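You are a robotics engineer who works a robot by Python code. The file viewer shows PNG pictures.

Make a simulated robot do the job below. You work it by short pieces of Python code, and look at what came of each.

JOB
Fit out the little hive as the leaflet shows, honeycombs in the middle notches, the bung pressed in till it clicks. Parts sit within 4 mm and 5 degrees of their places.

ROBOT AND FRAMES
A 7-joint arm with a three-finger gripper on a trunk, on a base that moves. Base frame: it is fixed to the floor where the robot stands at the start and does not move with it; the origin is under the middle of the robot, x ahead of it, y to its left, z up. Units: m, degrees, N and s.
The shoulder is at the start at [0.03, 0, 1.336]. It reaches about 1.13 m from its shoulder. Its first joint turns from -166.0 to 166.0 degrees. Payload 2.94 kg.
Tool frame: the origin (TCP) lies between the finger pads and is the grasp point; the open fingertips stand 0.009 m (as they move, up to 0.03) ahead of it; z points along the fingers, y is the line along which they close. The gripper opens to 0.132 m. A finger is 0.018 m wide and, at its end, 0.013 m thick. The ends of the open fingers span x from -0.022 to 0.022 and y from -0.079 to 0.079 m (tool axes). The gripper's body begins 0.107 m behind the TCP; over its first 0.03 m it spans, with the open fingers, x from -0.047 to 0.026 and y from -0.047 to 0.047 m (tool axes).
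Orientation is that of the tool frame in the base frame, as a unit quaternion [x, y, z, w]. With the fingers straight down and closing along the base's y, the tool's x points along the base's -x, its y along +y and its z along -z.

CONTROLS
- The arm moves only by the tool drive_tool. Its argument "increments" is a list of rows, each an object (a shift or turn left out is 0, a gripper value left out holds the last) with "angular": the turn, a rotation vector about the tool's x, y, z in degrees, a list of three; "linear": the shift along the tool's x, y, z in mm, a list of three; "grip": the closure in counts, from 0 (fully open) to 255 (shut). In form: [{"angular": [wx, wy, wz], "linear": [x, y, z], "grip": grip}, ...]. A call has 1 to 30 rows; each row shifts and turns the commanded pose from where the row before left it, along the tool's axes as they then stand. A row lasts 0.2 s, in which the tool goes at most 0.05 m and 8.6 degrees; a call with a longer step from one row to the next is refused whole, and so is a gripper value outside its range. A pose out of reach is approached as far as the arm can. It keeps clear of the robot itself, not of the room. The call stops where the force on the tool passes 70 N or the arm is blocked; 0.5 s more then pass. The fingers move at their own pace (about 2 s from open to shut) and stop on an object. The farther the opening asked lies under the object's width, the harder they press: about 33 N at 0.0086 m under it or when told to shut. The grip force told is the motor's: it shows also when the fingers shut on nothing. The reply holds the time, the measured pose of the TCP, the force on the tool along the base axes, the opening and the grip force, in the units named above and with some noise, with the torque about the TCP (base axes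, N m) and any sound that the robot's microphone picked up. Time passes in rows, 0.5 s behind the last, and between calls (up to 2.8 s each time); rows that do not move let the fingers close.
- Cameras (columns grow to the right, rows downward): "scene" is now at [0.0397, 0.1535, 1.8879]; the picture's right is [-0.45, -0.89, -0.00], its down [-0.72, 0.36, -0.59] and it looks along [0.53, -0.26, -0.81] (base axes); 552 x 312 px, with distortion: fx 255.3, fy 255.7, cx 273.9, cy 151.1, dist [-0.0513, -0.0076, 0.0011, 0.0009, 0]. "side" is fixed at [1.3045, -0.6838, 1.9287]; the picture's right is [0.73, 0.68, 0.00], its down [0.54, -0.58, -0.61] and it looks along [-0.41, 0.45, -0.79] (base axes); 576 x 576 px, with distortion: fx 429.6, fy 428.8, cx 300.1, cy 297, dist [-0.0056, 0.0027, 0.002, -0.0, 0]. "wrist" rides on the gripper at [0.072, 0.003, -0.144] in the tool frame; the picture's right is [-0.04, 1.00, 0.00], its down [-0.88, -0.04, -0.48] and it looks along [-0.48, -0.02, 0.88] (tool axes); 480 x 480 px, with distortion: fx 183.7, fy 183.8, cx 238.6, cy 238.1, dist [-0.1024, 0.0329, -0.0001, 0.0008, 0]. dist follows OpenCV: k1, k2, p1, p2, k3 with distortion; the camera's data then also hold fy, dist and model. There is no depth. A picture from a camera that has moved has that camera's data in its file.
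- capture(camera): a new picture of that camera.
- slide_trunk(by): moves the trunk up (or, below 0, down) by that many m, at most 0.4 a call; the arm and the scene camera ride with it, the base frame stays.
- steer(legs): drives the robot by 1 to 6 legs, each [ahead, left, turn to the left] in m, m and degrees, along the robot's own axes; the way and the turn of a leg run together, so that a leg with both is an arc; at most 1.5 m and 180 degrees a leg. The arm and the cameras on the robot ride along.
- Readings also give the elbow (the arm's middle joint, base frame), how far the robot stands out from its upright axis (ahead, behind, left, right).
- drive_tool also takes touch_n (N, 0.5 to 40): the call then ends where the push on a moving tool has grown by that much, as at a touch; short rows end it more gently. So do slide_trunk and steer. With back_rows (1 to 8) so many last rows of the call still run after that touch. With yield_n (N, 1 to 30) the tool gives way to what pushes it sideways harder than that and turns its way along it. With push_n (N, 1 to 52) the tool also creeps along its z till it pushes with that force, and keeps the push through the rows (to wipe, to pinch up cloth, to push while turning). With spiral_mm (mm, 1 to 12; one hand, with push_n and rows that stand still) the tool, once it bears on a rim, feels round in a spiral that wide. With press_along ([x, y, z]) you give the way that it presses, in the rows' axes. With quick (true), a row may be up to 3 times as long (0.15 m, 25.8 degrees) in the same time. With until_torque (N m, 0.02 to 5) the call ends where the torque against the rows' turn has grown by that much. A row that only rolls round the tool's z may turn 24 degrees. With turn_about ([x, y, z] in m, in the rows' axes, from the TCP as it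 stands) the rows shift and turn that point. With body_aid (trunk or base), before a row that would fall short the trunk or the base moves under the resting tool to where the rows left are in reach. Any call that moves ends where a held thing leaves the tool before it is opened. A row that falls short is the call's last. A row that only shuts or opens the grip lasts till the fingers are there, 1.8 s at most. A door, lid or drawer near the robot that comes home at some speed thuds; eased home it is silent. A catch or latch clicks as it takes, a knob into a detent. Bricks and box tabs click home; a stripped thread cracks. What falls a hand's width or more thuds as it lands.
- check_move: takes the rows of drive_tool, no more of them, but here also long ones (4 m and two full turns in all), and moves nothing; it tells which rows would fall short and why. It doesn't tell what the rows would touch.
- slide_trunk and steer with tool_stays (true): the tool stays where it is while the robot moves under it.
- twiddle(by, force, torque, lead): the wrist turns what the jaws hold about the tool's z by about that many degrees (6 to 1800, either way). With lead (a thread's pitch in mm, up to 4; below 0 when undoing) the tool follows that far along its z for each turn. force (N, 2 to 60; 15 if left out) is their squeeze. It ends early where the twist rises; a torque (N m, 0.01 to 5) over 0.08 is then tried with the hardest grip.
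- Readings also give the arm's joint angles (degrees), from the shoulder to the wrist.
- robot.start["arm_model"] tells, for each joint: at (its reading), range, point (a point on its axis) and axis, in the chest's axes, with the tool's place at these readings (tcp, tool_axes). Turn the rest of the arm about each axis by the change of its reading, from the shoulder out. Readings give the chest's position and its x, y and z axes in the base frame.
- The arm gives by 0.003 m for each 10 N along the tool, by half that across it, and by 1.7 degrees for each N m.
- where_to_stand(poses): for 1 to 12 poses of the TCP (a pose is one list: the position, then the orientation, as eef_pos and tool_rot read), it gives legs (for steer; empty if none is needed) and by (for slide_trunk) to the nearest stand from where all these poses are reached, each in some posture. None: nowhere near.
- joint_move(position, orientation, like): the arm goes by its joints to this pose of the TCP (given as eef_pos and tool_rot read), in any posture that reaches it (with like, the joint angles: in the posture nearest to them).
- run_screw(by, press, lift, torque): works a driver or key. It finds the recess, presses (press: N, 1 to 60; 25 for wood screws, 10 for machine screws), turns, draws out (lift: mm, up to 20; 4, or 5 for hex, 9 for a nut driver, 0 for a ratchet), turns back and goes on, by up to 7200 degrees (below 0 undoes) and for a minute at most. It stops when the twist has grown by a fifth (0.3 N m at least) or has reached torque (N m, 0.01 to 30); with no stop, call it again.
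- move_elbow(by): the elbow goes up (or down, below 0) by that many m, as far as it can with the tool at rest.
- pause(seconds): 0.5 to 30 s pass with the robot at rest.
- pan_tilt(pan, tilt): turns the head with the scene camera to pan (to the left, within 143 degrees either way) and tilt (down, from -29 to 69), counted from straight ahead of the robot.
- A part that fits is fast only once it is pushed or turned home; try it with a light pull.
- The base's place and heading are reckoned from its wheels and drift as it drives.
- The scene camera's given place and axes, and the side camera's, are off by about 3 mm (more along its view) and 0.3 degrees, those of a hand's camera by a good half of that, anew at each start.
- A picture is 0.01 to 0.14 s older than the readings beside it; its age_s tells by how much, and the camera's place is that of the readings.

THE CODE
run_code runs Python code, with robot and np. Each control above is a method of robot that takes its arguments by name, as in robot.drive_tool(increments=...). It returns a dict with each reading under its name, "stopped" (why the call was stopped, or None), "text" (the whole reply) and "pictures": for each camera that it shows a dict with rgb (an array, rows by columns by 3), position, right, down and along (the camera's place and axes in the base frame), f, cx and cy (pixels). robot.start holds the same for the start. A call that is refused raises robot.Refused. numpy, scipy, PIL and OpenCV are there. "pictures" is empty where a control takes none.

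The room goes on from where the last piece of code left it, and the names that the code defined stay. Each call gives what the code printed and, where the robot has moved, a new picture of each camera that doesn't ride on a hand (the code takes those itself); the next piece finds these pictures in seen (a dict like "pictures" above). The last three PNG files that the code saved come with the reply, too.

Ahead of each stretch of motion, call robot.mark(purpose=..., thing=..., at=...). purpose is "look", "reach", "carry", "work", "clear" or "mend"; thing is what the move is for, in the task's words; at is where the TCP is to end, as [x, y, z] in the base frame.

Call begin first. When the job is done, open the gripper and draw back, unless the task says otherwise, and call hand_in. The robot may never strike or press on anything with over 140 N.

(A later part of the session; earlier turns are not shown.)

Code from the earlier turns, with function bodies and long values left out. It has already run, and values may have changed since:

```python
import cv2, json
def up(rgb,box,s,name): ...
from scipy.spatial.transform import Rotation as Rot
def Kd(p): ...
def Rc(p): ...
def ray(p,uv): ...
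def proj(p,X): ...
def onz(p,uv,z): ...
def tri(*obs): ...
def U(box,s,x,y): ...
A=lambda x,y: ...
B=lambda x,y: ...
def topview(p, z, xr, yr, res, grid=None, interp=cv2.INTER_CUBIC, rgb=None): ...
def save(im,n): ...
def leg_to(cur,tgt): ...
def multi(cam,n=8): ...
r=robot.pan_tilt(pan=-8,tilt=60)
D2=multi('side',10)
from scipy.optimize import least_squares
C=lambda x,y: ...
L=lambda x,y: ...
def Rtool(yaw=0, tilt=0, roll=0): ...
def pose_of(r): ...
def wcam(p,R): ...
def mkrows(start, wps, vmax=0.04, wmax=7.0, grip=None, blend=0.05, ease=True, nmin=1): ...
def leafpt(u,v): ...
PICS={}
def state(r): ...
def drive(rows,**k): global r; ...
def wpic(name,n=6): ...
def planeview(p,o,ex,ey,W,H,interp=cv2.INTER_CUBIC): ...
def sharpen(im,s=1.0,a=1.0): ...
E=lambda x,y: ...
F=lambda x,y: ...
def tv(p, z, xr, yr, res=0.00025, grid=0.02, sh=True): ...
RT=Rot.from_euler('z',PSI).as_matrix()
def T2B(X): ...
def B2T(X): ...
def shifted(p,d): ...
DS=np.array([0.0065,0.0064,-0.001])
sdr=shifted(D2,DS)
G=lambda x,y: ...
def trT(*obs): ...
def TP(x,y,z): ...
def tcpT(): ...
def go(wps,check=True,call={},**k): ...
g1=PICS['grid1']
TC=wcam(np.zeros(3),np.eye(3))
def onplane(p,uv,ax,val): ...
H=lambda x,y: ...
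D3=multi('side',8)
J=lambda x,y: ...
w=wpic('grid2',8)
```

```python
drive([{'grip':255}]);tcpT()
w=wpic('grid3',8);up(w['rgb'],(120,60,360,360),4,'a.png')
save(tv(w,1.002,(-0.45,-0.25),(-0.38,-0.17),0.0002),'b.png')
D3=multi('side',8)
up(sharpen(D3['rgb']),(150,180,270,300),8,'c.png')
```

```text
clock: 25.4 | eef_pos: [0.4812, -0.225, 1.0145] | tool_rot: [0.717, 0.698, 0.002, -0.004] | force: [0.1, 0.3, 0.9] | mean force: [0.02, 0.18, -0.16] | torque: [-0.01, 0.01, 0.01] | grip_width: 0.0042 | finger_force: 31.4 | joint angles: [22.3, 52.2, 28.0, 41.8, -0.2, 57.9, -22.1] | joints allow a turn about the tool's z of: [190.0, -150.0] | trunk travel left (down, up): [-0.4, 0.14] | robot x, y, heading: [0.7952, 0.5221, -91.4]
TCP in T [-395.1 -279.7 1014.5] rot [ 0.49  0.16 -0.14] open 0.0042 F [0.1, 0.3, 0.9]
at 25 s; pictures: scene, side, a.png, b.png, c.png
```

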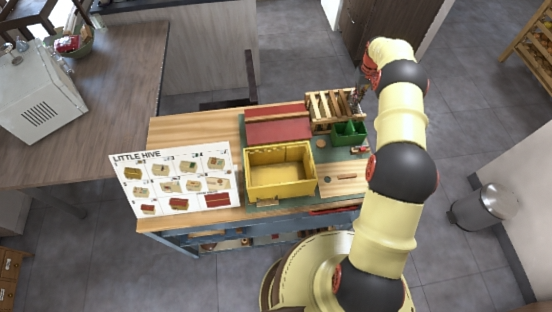

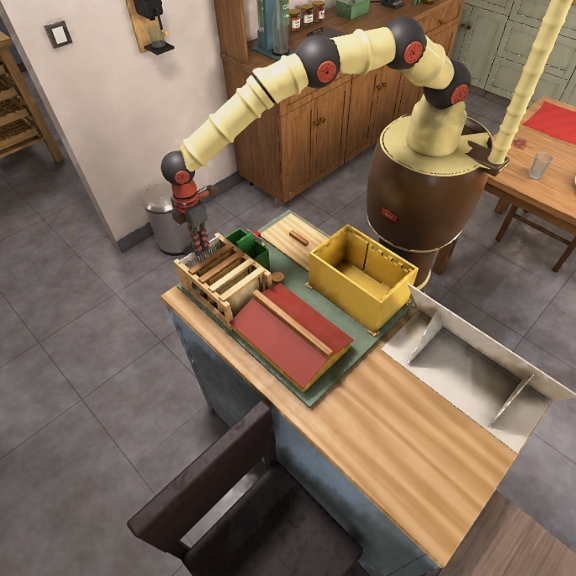

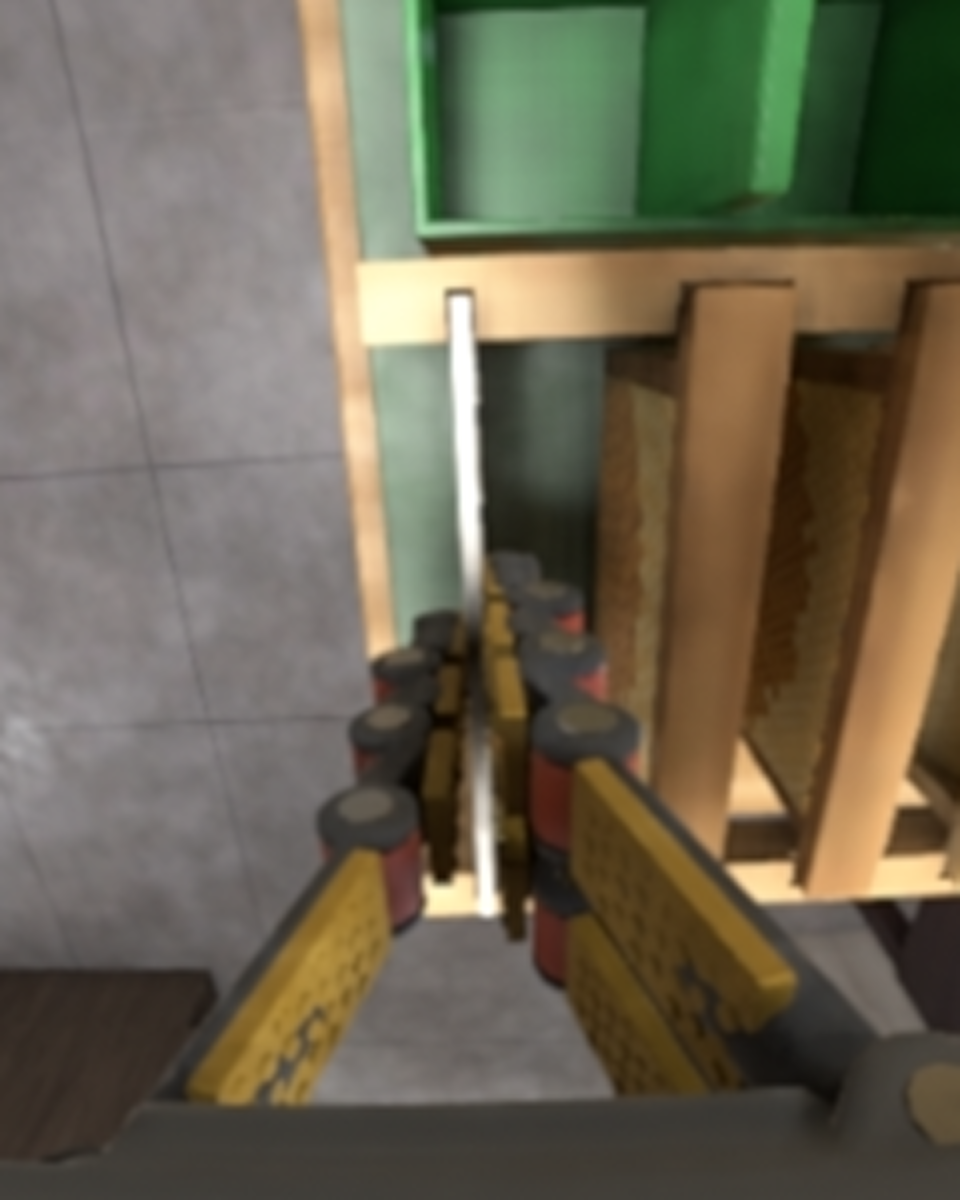

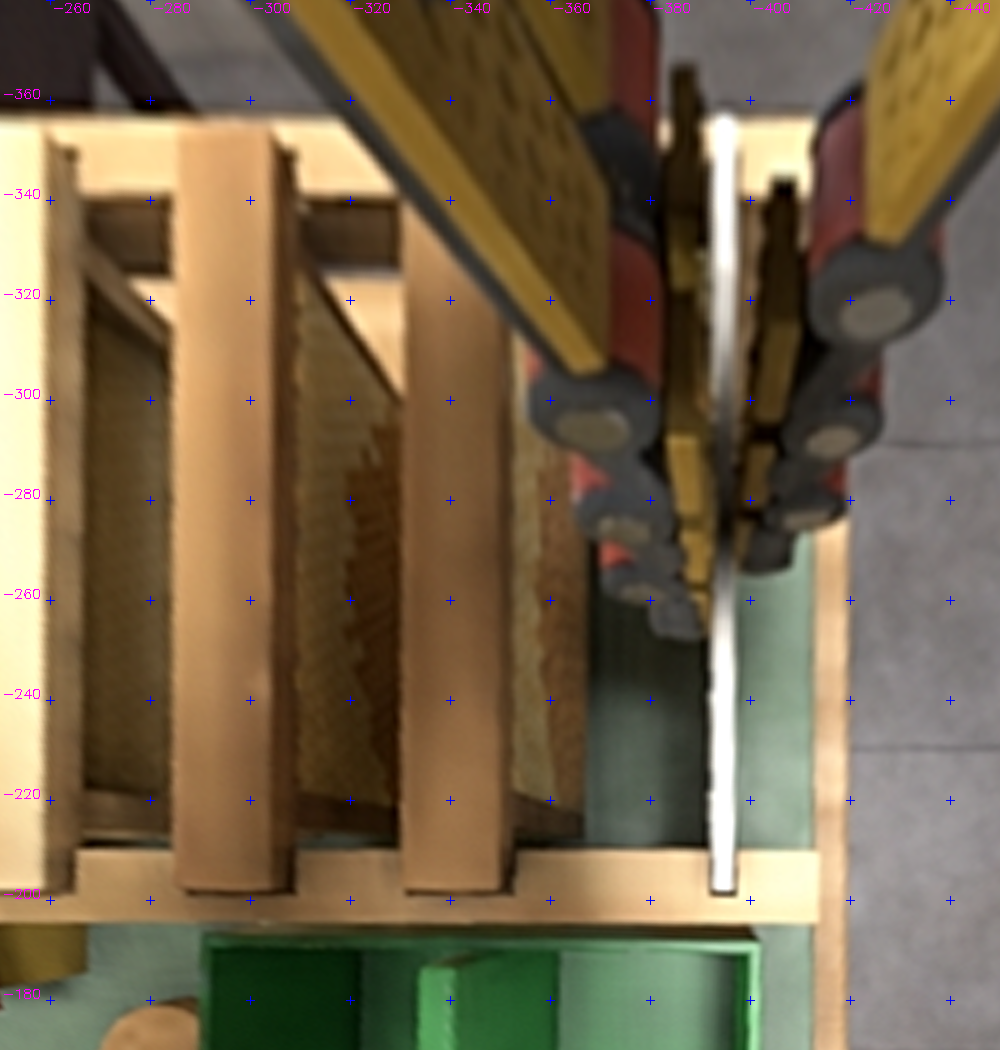

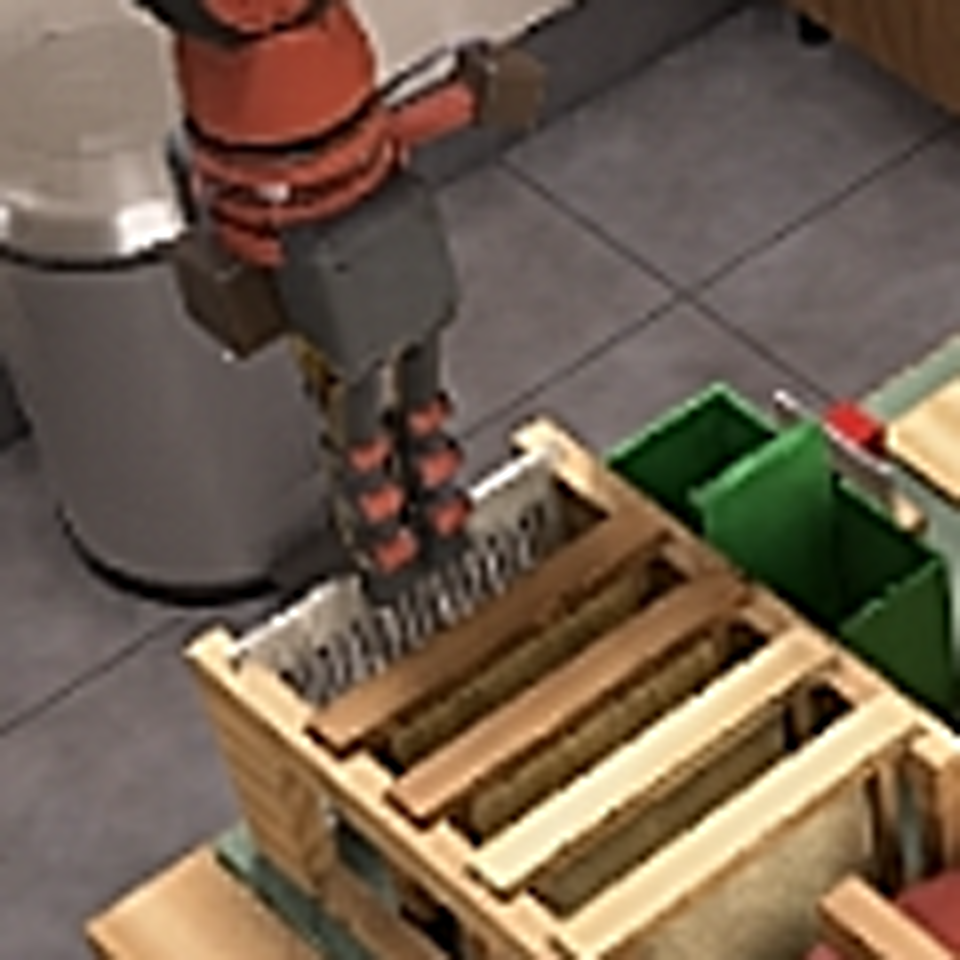

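```python
# better nominal mount from all pictures so far
Ts=[];Rs_=[]
for n,p in PICS.items():
    pp,RR=p['tcp'];Ts.append(RR.T@(p['position']-pp));Rs_.append(Rc(p)@RR)
camT=np.mean(Ts,0);camR=Rot.from_matrix(Rs_).mean().as_matrix();print(camT,np.std(Ts,0),camR)
TC=wcam(np.zeros(3),np.eye(3))
def toolpose(p):
    R=Rc(p).T@camR;return p['position']-R@camT,R
def showT(p):
    pp,R=toolpose(p);print('pic TCP T',np.round(B2T(pp)*1000,1),'rot',np.round(np.degrees(Rot.from_matrix(R@Rtool(0,0).T).as_rotvec()),2))
for n in('grid1','grid2','grid3'):showT(PICS[n])
Gp,GR=toolpose(PICS['grid3'])
robot.mark(purpose='carry',thing='grid (queen excluder) into the groove',at=[float(v) for v in TP(-38.8,1,1024)])
p,R=pose_of(r)
go([(p+[0,0,0.135],R)],vmax=0.025)
```

```text
[ 0.0718  0.0033 -0.1441] [0.0009 0.0005 0.001 ] [[-0.0422  0.9991  0.0001]
 [-0.8787 -0.037  -0.476 ]
 [-0.4756 -0.0202  0.8794]]
pic TCP T [-395.9 -276.7 1073. ] rot [ 0.19 -0.28  0.01]
pic TCP T [-394.9 -279.2 1013.8] rot [ 0.26  0.18 -0.05]
pic TCP T [-395.  -279.5 1013.4] rot [ 0.33  0.12 -0.05]
clock: 27.4 | eef_pos: [0.4807, -0.2224, 1.1485] | tool_rot: [0.717, 0.698, 0.002, -0.004] | force: [0.1, -0.5, -0.6] | torque: [0.02, 0.0, -0.02] | grip_width: 0.0042 | finger_force: 31.0 | joint angles: [22.5, 43.7, 24.4, 44.7, -0.2, 67.2, -22.3] | joints allow a turn about the tool's z of: [190.0, -150.0] | trunk travel left (down, up): [-0.4, 0.14] | robot x, y, heading: [0.7952, 0.5221, -91.4]
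TCP in T [-395.6 -277.1 1148.5] rot [ 0.49  0.16 -0.14] open 0.0042 F [0.1, -0.5, -0.6]
at 27 s; pictures: scene, side
```

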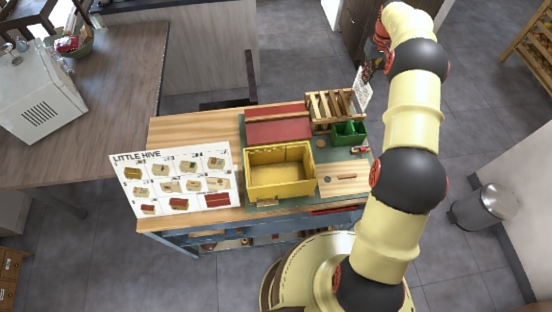

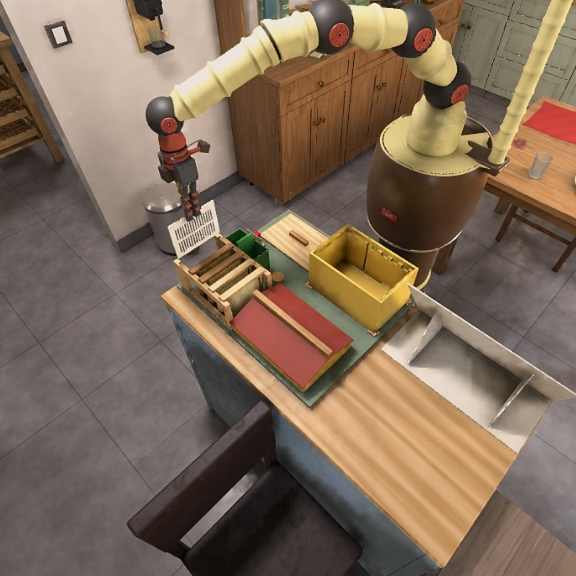

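```python
D4=shifted(multi('side',8),DS);S4=multi('scene',8)
up(sharpen(D4['rgb']),(155,180,235,280),11,'a.png')
up(sharpen(S4['rgb']),(335,45,400,130),11,'b.png')
w=wpic('grid4',8);showT(w);up(w['rgb'],(120,60,360,360),4,'c.png')
```

```text
pic TCP T [-396.2 -277.6 1149.5] rot [ 0.52  0.11 -0.01]
at 27 s; pictures: a.png, b.png, c.png
```

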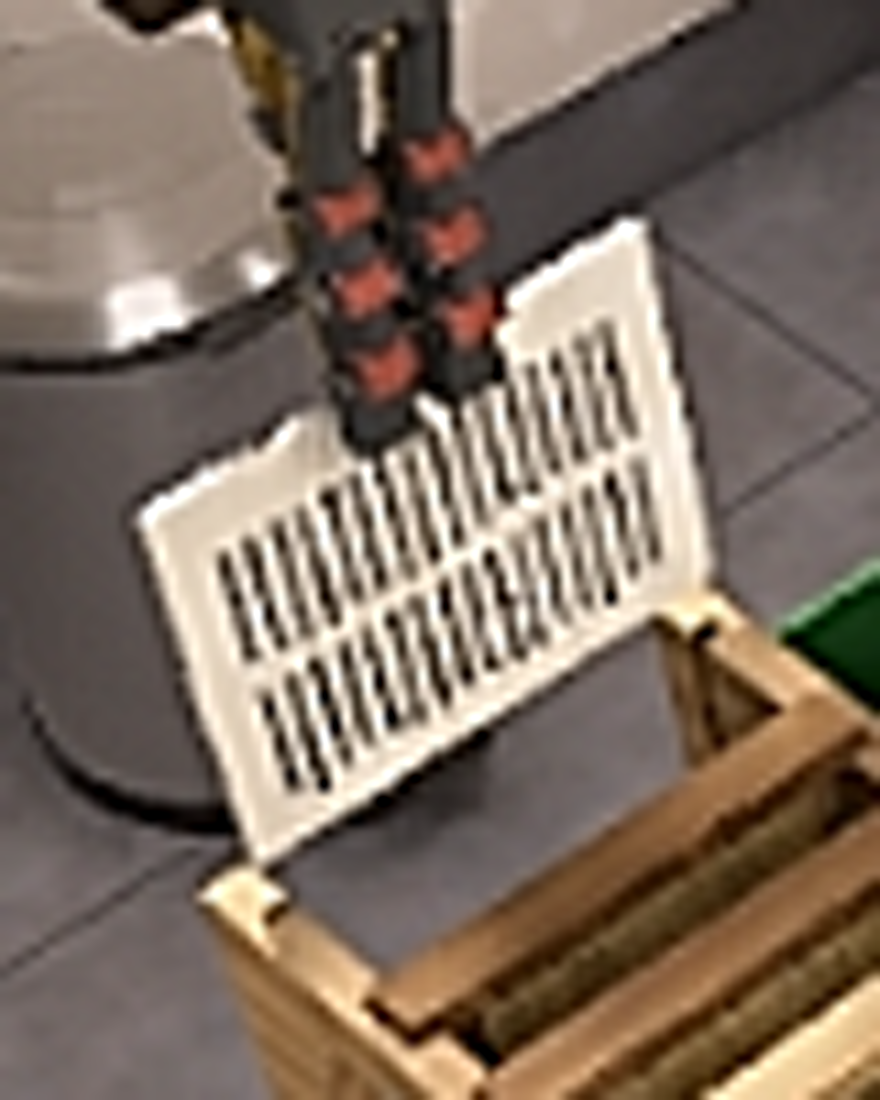

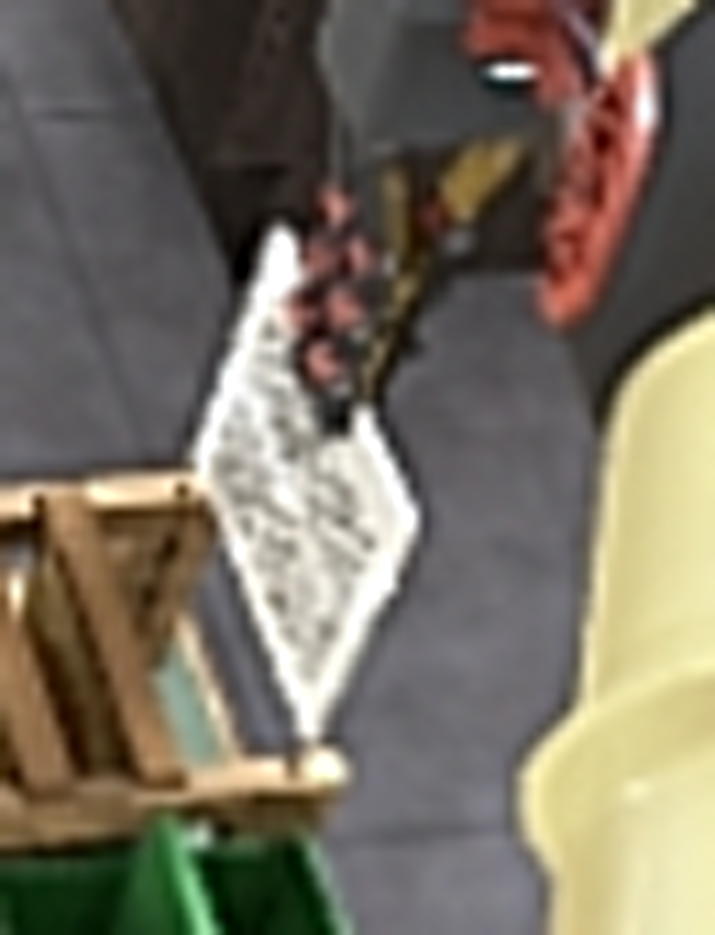

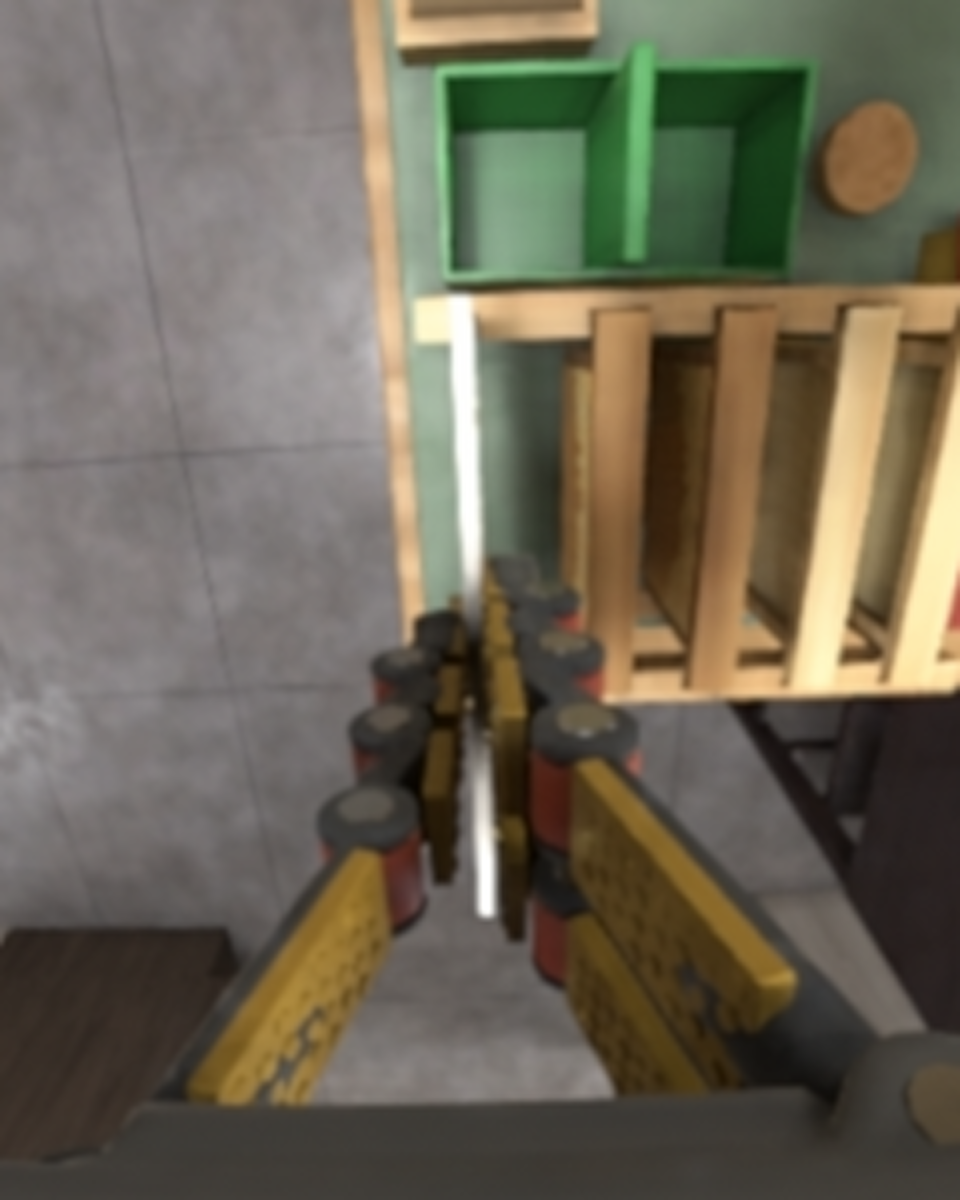

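```python
def onT(p,uv,ax,val):
    v=ray(p,uv)@RT;o=B2T(p['position'])*1000
    return np.round(o+v*(val-o[ax])/v[ax],1)
K=lambda x,y:U((155,180),11,x,y)
for uv in [(142,520),(640,222),(712,585),(255,868),(372,458),(462,405)]: print(onT(D4,K(*uv),0,-393.5))
p,R=pose_of(r)
# keep the orientation that the hand had at the grasp
dR=GR@toolpose(PICS['grid4'])[1].T
go([(TP(-300,-200,1185),dR@R),(TP(-38.7,1.5,1180),dR@R)],blend=0.1)
w=wpic('grid5',10);showT(w);up(w['rgb'],(120,40,400,340),4,'a.png')
save(tv(w,1.014,(-0.15,0.15),(-0.1,0.1),0.0002),'b.png')
```

```text
[-393.5 -355.  1138.4]
[-393.5 -202.3 1138.8]
[-393.5 -203.  1011.5]
[-393.5 -355.6 1015. ]
[-393.5 -292.  1117. ]
[-393.5 -264.1 1116.6]
clock: 31.2 | eef_pos: [0.845, 0.0489, 1.1789] | tool_rot: [0.716, 0.699, -0.001, -0.003] | force: [-0.4, 0.3, 0.2] | torque: [-0.03, 0.0, -0.02] | grip_width: 0.0042 | finger_force: 30.5 | joint angles: [-7.7, -10.3, 45.4, 100.3, -0.3, 44.5, 8.1] | joints allow a turn about the tool's z of: [160.0, -180.0] | trunk travel left (down, up): [-0.4, 0.14] | robot x, y, heading: [0.7952, 0.5221, -91.4]
TCP in T [ -38.1    3.  1178.9] rot [0.17 0.32 0.02] open 0.0042 F [-0.4, 0.3, 0.2]
pic TCP T [ -37.1    3.9 1177.3] rot [ 0.15  0.21 -0.16]
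at 31 s; pictures: scene, side, a.png, b.png
```

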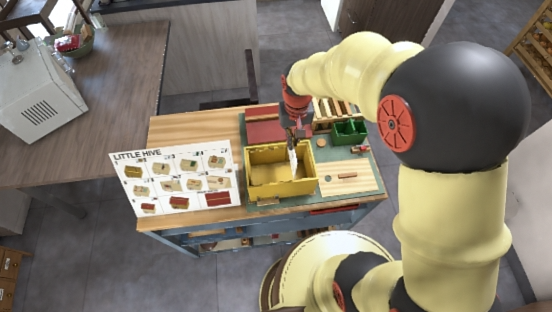

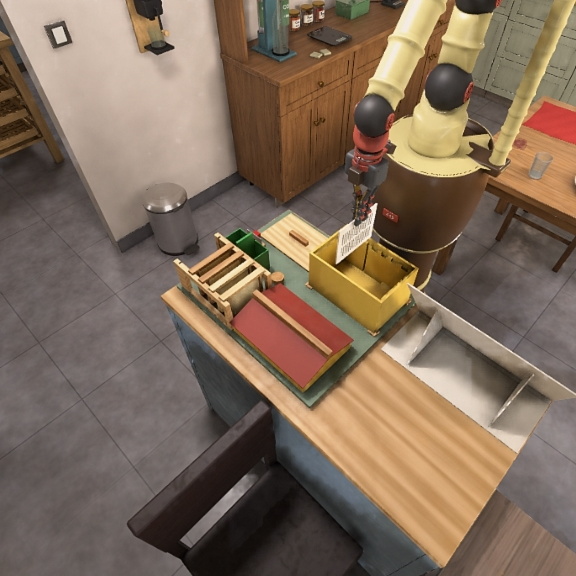

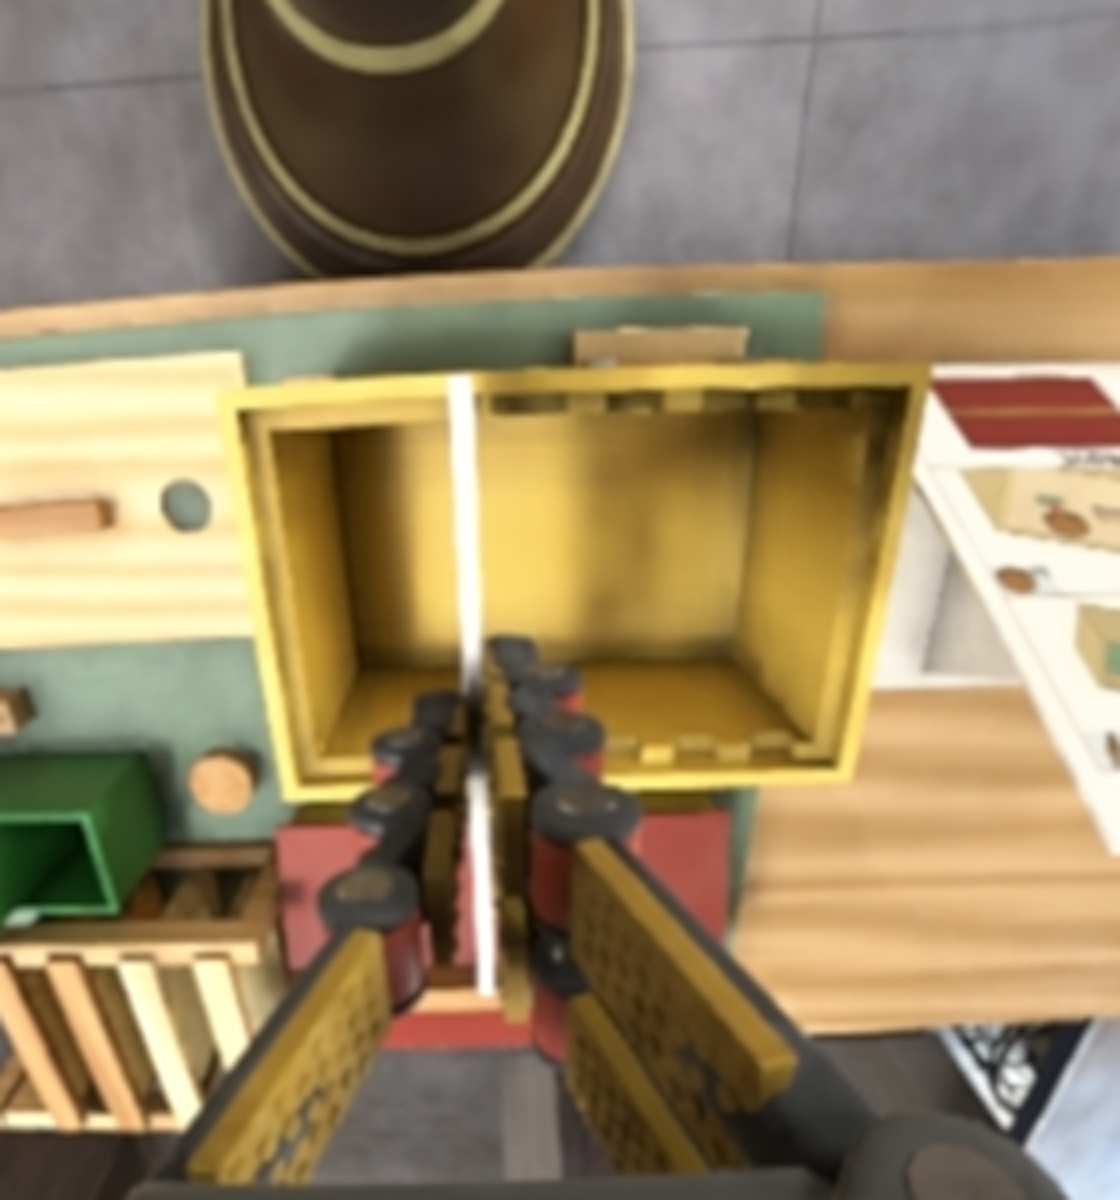

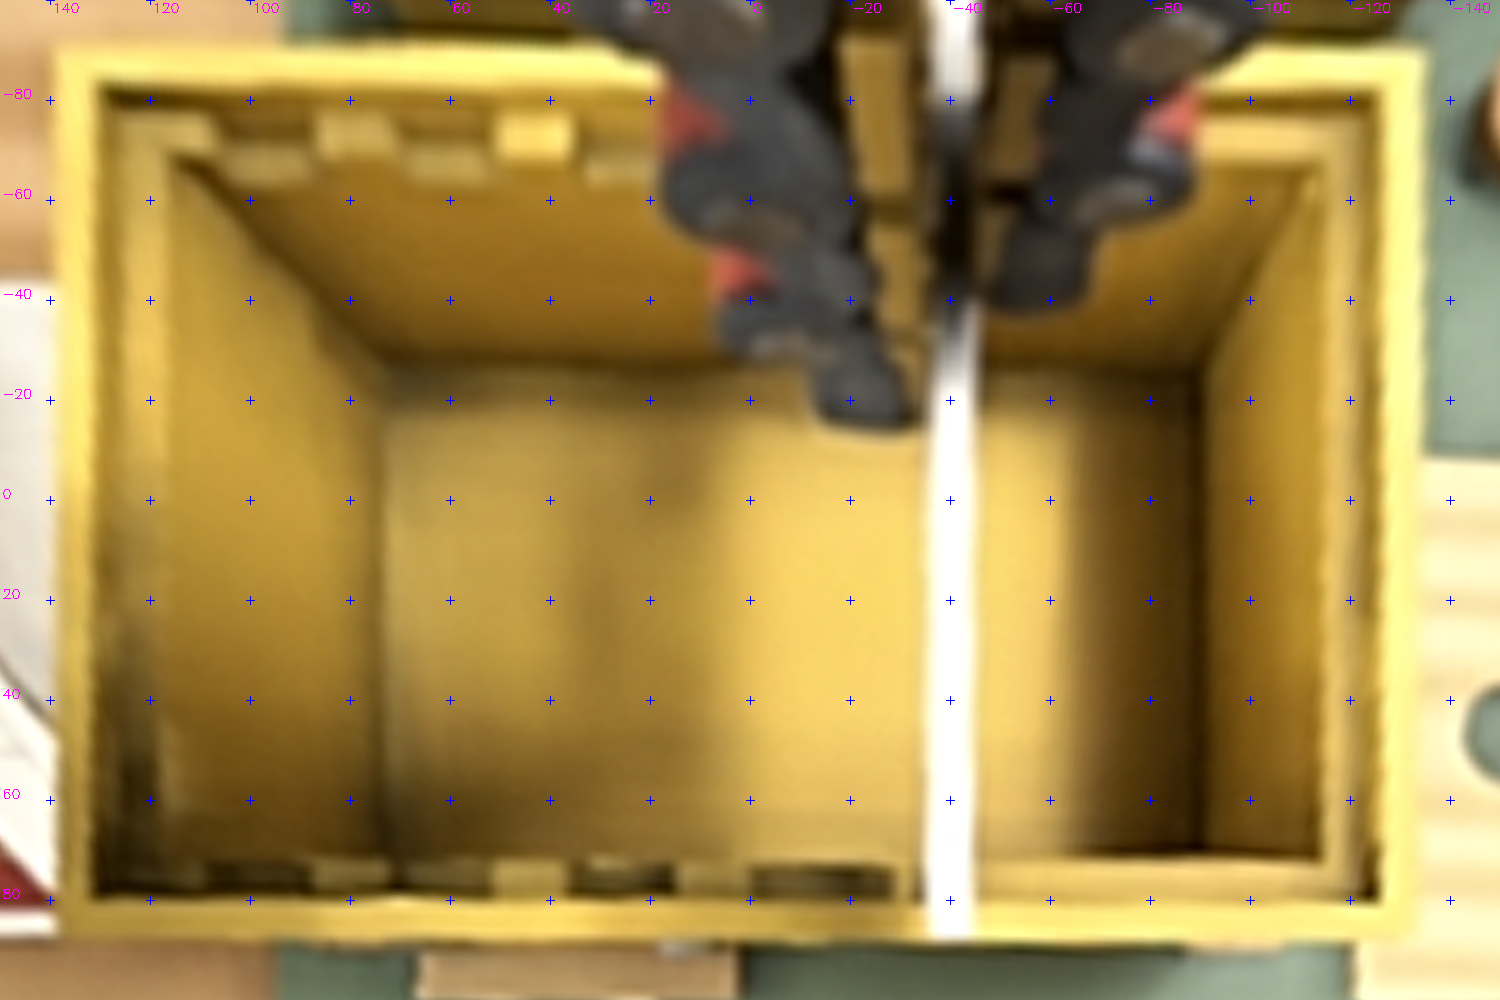

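```python
from scipy.ndimage import map_coordinates
ps=[robot.capture(camera='wrist')['pictures']['wrist'] for i in range(6)]
print('capture noise',np.std([q['position'] for q in ps],0),np.std([q['along'] for q in ps],0),np.mean([q['position'] for q in ps],0),PICS['grid5']['position'])
def camadj(p,d):
    # d: shift (mm, table axes), turn (deg, table axes, about the camera)
    q=dict(p);q['position']=np.array(p['position'])+RT@np.array(d[:3])/1000
    M=Rc(p)@Rot.from_rotvec(RT@np.radians(d[3:6])).as_matrix().T
    q['right'],q['down'],q['along']=M;return q
def prT(p,X): return proj(p,T2B(np.array(X,float)/1000))
def lin(p):
    if 'lin' not in p: p['lin']=cv2.GaussianBlur((p['rgb']/255.).astype(np.float32),(0,0),0.5)
    return p['lin']
def find_edges(p,cam,segs,rad=2.5,step=2.0,mask=None,thr=0.02):
    im=lin(p);out=[]
    for si,sg in enumerate(segs):
        a,b=np.array(sg[0],float),np.array(sg[1],float);pol=sg[2] if len(sg)>2 else 0
        ua,ub=prT(cam,[a,b]);n=max(int(np.linalg.norm(ub-ua)/step),2)
        ts=(np.arange(n)+.5)/n
        X=a+ts[:,None]*(b-a);u=prT(cam,X);t=prT(cam,X+(b-a)*1e-3)-u;t/=np.linalg.norm(t,axis=1)[:,None]
        nn=np.c_[-t[:,1],t[:,0]]
        ss=np.arange(-rad-0.5,rad+0.51,0.125)
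        for k in range(n):
            if not(4<u[k,0]<im.shape[1]-5 and 4<u[k,1]<im.shape[0]-5): continue
            if mask is not None and mask[int(u[k,1]),int(u[k,0])]: continue
            pts=u[k]+ss[:,None]*nn[k]
            pr=np.mean([np.stack([map_coordinates(im[...,c],[pts[:,1]+o*t[k,1],pts[:,0]+o*t[k,0]],order=1) for c in range(3)],1) for o in(-.7,0,.7)],0)
            g=pr[8:]-pr[:-8];gm=np.linalg.norm(g,axis=1);sc_=ss[4:-4]
            j=int(np.argmax(gm))
            if j<2 or j>len(gm)-3 or gm[j]<thr: continue
            lo,hi=max(j-6,0),min(j+7,len(gm));ww=np.maximum(gm[lo:hi]-0.6*gm[j],0)
            s=(ww*sc_[lo:hi]).sum()/ww.sum()
            out.append((si,ts[k],*(u[k]+s*nn[k]),*nn[k],gm[j]))
    return np.array(out).reshape(-1,7)
def edge_res(cam,segs,E):
    A_=np.array([s[0] for s in segs],float);B_=np.array([s[1] for s in segs],float);i=E[:,0].astype(int)
    u=prT(cam,A_[i]+E[:,1:2]*(B_[i]-A_[i]))
    return ((u-E[:,2:4])*E[:,4:6]).sum(1)
def overlay(p,cam,segs,box,s,E=None,col=(255,0,0)):
    x0,y0,x1,y1=box
    im=np.ascontiguousarray(cv2.resize(p['rgb'][y0:y1,x0:x1],None,fx=s,fy=s,interpolation=cv2.INTER_CUBIC))
    f=lambda u:((u-[x0,y0]+.5)*s-.5)
    for sg in segs:
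        a,b=np.array(sg[0],float),np.array(sg[1],float)
        u=f(prT(cam,a+np.linspace(0,1,12)[:,None]*(b-a)))
        cv2.polylines(im,[(u*16).astype(np.int32)],False,col,1,cv2.LINE_AA,4)
    if E is not None:
        for u in f(E[:,2:4]): cv2.circle(im,(int(round(u[0])),int(round(u[1]))),1,(0,0,255),-1)
    return im
def gmask(kind):
    m=np.zeros((480,480),np.uint8);m[330:]=1
    if kind=='open':
        cv2.fillPoly(m,[np.array([[170,218],[172,250],[140,310],[145,345],[60,345],[65,280],[140,222]]),np.array([[310,197],[360,205],[432,250],[400,345],[340,320],[305,250]])],1)
    else:
        cv2.fillPoly(m,[np.array([[222,192],[262,190],[290,230],[345,330],[150,335],[195,230]])],1)
        if kind=='grid': m[125:200,228:245]=1
    return m
HN=['a','b','ai','bi','al','bl','zl','zf','n0','pitch','nw','gx','gw','zn']
hp=dict(a=131,b=86,ai=124,bi=78.5,al=117.5,bl=70.5,zl=1014,zf=886,n0=-12.2,pitch=36.7,nw=21.7,gx=-38,gw=5.5,zn=1002)
ZT=1027.
def hive_segs(h,full=True,front=True):
    a,b,ai,bi,al,bl,zl,zf=[h[k] for k in HN[:8]];S=[]
    for (X,Y) in((a,b),(ai,bi)):
        for s in(1,-1):
            S.append(([-X+6,s*Y,ZT],[X-6,s*Y,ZT]));S.append(([s*X,-Y+6,ZT],[s*X,Y-6,ZT]))
    if not full: return S
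    for s in((1,-1) if front else (-1,)):
        S.append(([-al+5,s*bl,zl],[h['gx']-7,s*bl,zl]))
        for k in range(4):
            c=h['n0']+k*h['pitch']
            for e in(1,-1): S.append(([c+e*h['nw']/2,s*(bl+1.5),zl],[c+e*h['nw']/2,s*(bi-1.5),zl]))
            S.append(([c-7,s*bl,h['zn']],[c+7,s*bl,h['zn']]))
            if k<3:S.append(([c+14,s*bl,zl],[c+h['pitch']-14,s*bl,zl]))
        for e in(1,-1): S.append(([h['gx']+e*h['gw']/2,s*(bl+1.5),zl],[h['gx']+e*h['gw']/2,s*(bi-1.5),zl]))
    S.append(([-al+10,-bl,zf],[al-10,-bl,zf]))
    for s in(1,-1):
        S.append(([s*al,-bl+6,zl],[s*al,bl-6,zl]));S.append(([s*al,-bl+6,zf],[s*al,bl-30,zf]))
    return S
views=[('hive1','open',False),('hive2','open',True),('grid5','grid',True)]
d0={n:np.array([0,-1.2,0,0,0,0.]) for n,_,_ in views}
for it in range(3):
    Es={n:find_edges(PICS[n],camadj(PICS[n],d0[n]),hive_segs(hp,True,fr),mask=gmask(k),rad=2.5 if it==0 else 1.8,step=1.5) for n,k,fr in views}
    def f(x):
        h=dict(zip(HN,x[:len(HN)]));res=[]
        for i,(n,k,fr) in enumerate(views):
            d=x[len(HN)+6*i:len(HN)+6*i+6]
            res+= [edge_res(camadj(PICS[n],d),hive_segs(h,True,fr),Es[n])/0.4,(d-[0,-1.2,0,0,0,0])/[0.5,0.5,0.5,0.1,0.1,0.1]]
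        return np.concatenate(res)
    x0=np.r_[[hp[k] for k in HN],np.concatenate([d0[n] for n,_,_ in views])]
    s=least_squares(f,x0,loss='soft_l1');hp=dict(zip(HN,s.x[:len(HN)]))
    for i,(n,_,_) in enumerate(views): d0[n]=s.x[len(HN)+6*i:len(HN)+6*i+6]
print({k:round(v,2) for k,v in hp.items()});print(d0,np.sqrt(np.mean(s.fun**2)))
for (n,k,fr),fn,box in zip(views,'abc',[(110,100,365,245),(115,35,400,230),(165,120,360,250)]):
    save(overlay(PICS[n],camadj(PICS[n],d0[n]),hive_segs(hp,True,fr),box,6,Es[n]),fn+'.png')
```

```text
capture noise [0. 0. 0.] [0. 0. 0.] [0.8518 0.1211 1.3216] [0.8518 0.1211 1.3216]
{'a': np.float64(131.23), 'b': np.float64(85.66), 'ai': np.float64(123.97), 'bi': np.float64(78.47), 'al': np.float64(116.13), 'bl': np.float64(70.38), 'zl': np.float64(1014.79), 'zf': np.float64(888.18), 'n0': np.float64(-12.44), 'pitch': np.float64(36.43), 'nw': np.float64(21.7), 'gx': np.float64(-37.54), 'gw': np.float64(5.07), 'zn': np.float64(1003.08)}
{'hive1': array([-2.0549, -1.2356, -0.0595, -0.085 , -0.4032,  0.2365]), 'hive2': array([-1.8154, -3.0501, -1.925 ,  0.3334, -0.4242,  0.0564]), 'grid5': array([-3.9908, -0.8736,  0.36  , -0.1944, -0.4101,  0.2524])} 0.8668969663728651
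at 31 s; pictures: a.png, b.png, c.png
```

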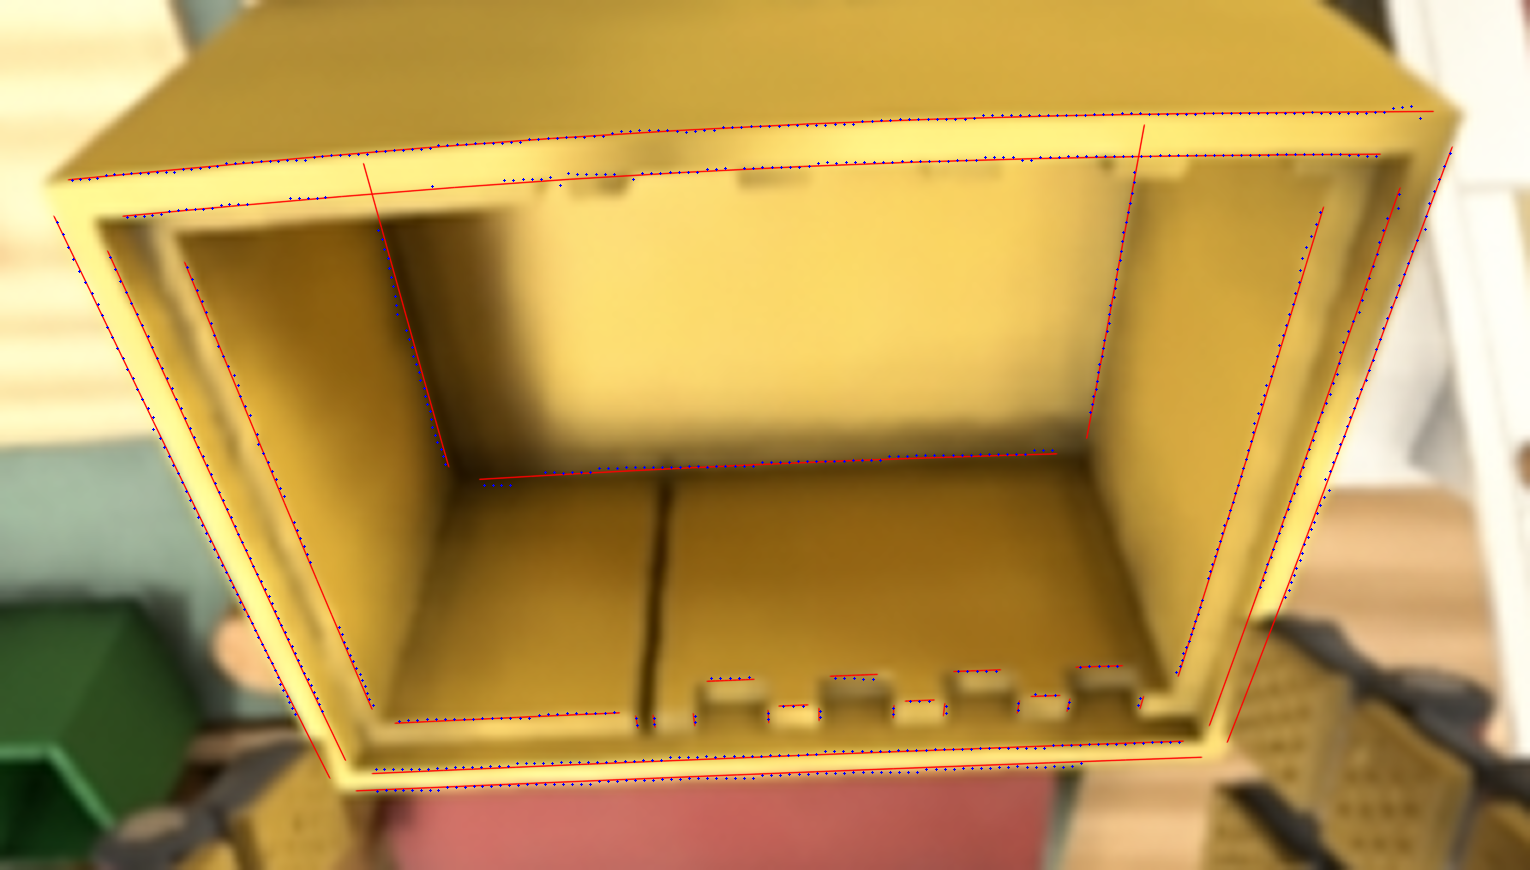

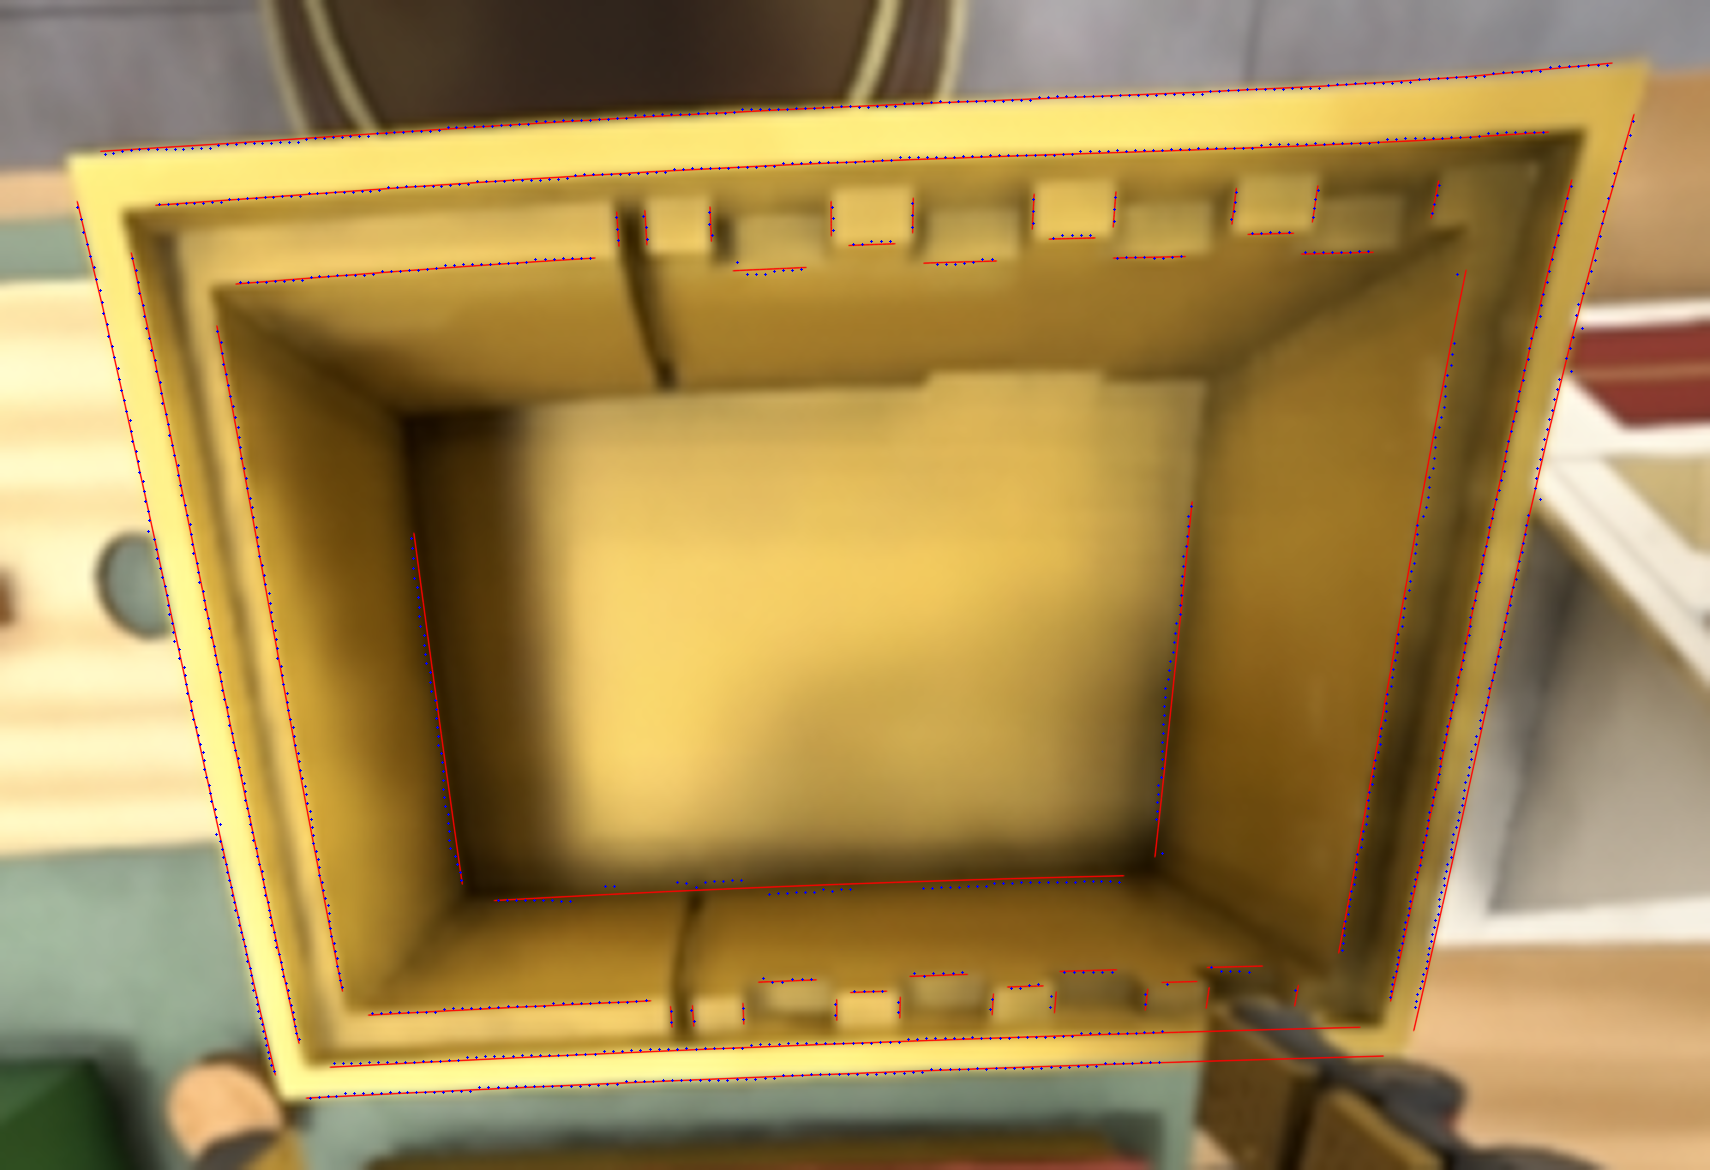

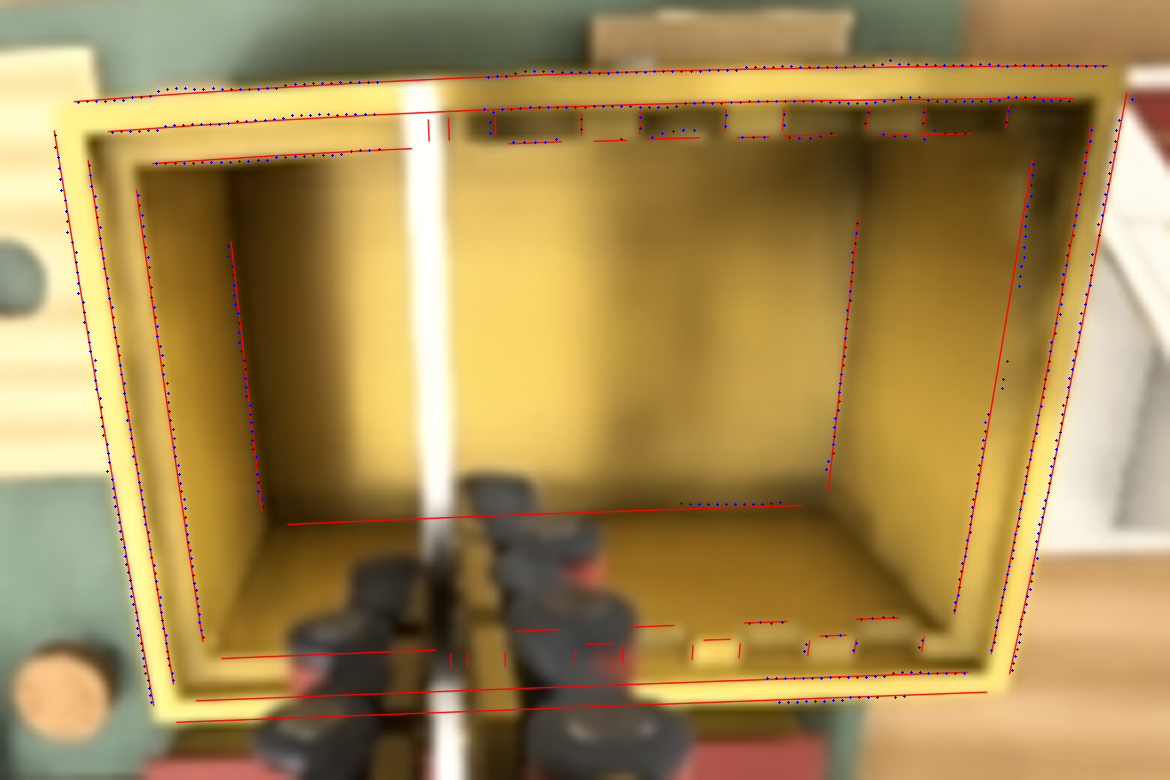

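```python
D5=shifted(multi('side',12),DS);S5=multi('scene',12)
def fit_cam(p,segs,d_init,sig,mask=None,rad=(2.5,1.5,1.2),prior=None,step=1.5,thr=0.02):
    d=np.array(d_init,float);prior=d.copy() if prior is None else np.array(prior,float)
    for ra in rad:
        E=find_edges(p,camadj(p,d),segs,rad=ra,mask=mask,step=step,thr=thr)
        s=least_squares(lambda x:np.r_[edge_res(camadj(p,x),segs,E)/0.3,(x-prior)/np.array(sig)],d,loss='soft_l1');d=s.x
    return d,E,np.sqrt(np.mean((s.fun[:-6]*0.3)**2))
a,b,ai,bi=[hp[k] for k in('a','b','ai','bi')]
side_segs=[([-a+5,b,ZT],[-95,b,ZT]),([-30,b,ZT],[a-5,b,ZT]),([-a,-b+5,ZT],[-a,b-5,ZT]),([-a+5,-b,ZT],[a-5,-b,ZT]),([a,-b+5,ZT],[a,b-5,ZT]),
  ([-a,-b,ZT-5],[-a,-b,895]),([a,b,ZT-5],[a,b,990]),([-a+25,-b,878],[a-25,-b,878]),([-ai+5,-bi,ZT],[ai-5,-bi,ZT]),([ai,-bi+5,ZT],[ai,bi-5,ZT])]
dS,E,rm=fit_cam(D2 and sdr,side_segs,np.zeros(6),[4,4,4,.3,.3,.3]);print(dS,rm)
sdh=camadj(sdr,dS);D5c=camadj(D5,dS)
def plate_segs(x,y,z,ry=0,rx=0,rz=0,L=153.5,Ht=125,t=4.5):
    R=Rot.from_rotvec(np.radians([rx,ry,rz])).as_matrix();c=np.array([x,y,z])
    f=lambda u,v,w_:c+R@[u,v,w_]
    return f
f=plate_segs(-39,3,1166.5)
psegs=lambda f,t=2.25,L=76.7,Ht=125:[(f(t,-L+4,-Ht),f(t,L-4,-Ht)),(f(-t,-L,-4),f(-t,-L,-Ht+4)),(f(t,L,-4),f(t,L,-Ht+4)),(f(-t,-L+4,0),f(-t,-30,0)),(f(-t,30,0),f(-t,L-4,0))]
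save(overlay(D5,D5c,side_segs+psegs(f),(300,195,425,340),8,E),'a.png')
sc_segs=hive_segs(hp,False)
dC,E,rm=fit_cam(S5,sc_segs,np.zeros(6),[4,4,4,.3,.3,.3],rad=(1.5,1,1));print(dC,rm)
save(overlay(S5,camadj(S5,dC),sc_segs+psegs(f),(238,120,328,210),12,E),'b.png')
up(sharpen(S5['rgb']),(270,130,320,200),16,'c.png')
```

```text
[11.8177 -3.5158  0.1772  0.036   0.3281  0.1932] 0.22706298324815657
[ 0.4407 -0.7481  4.5524  0.2401  0.1066  0.1026] 0.264519771705287
at 31 s; pictures: a.png, b.png, c.png
```

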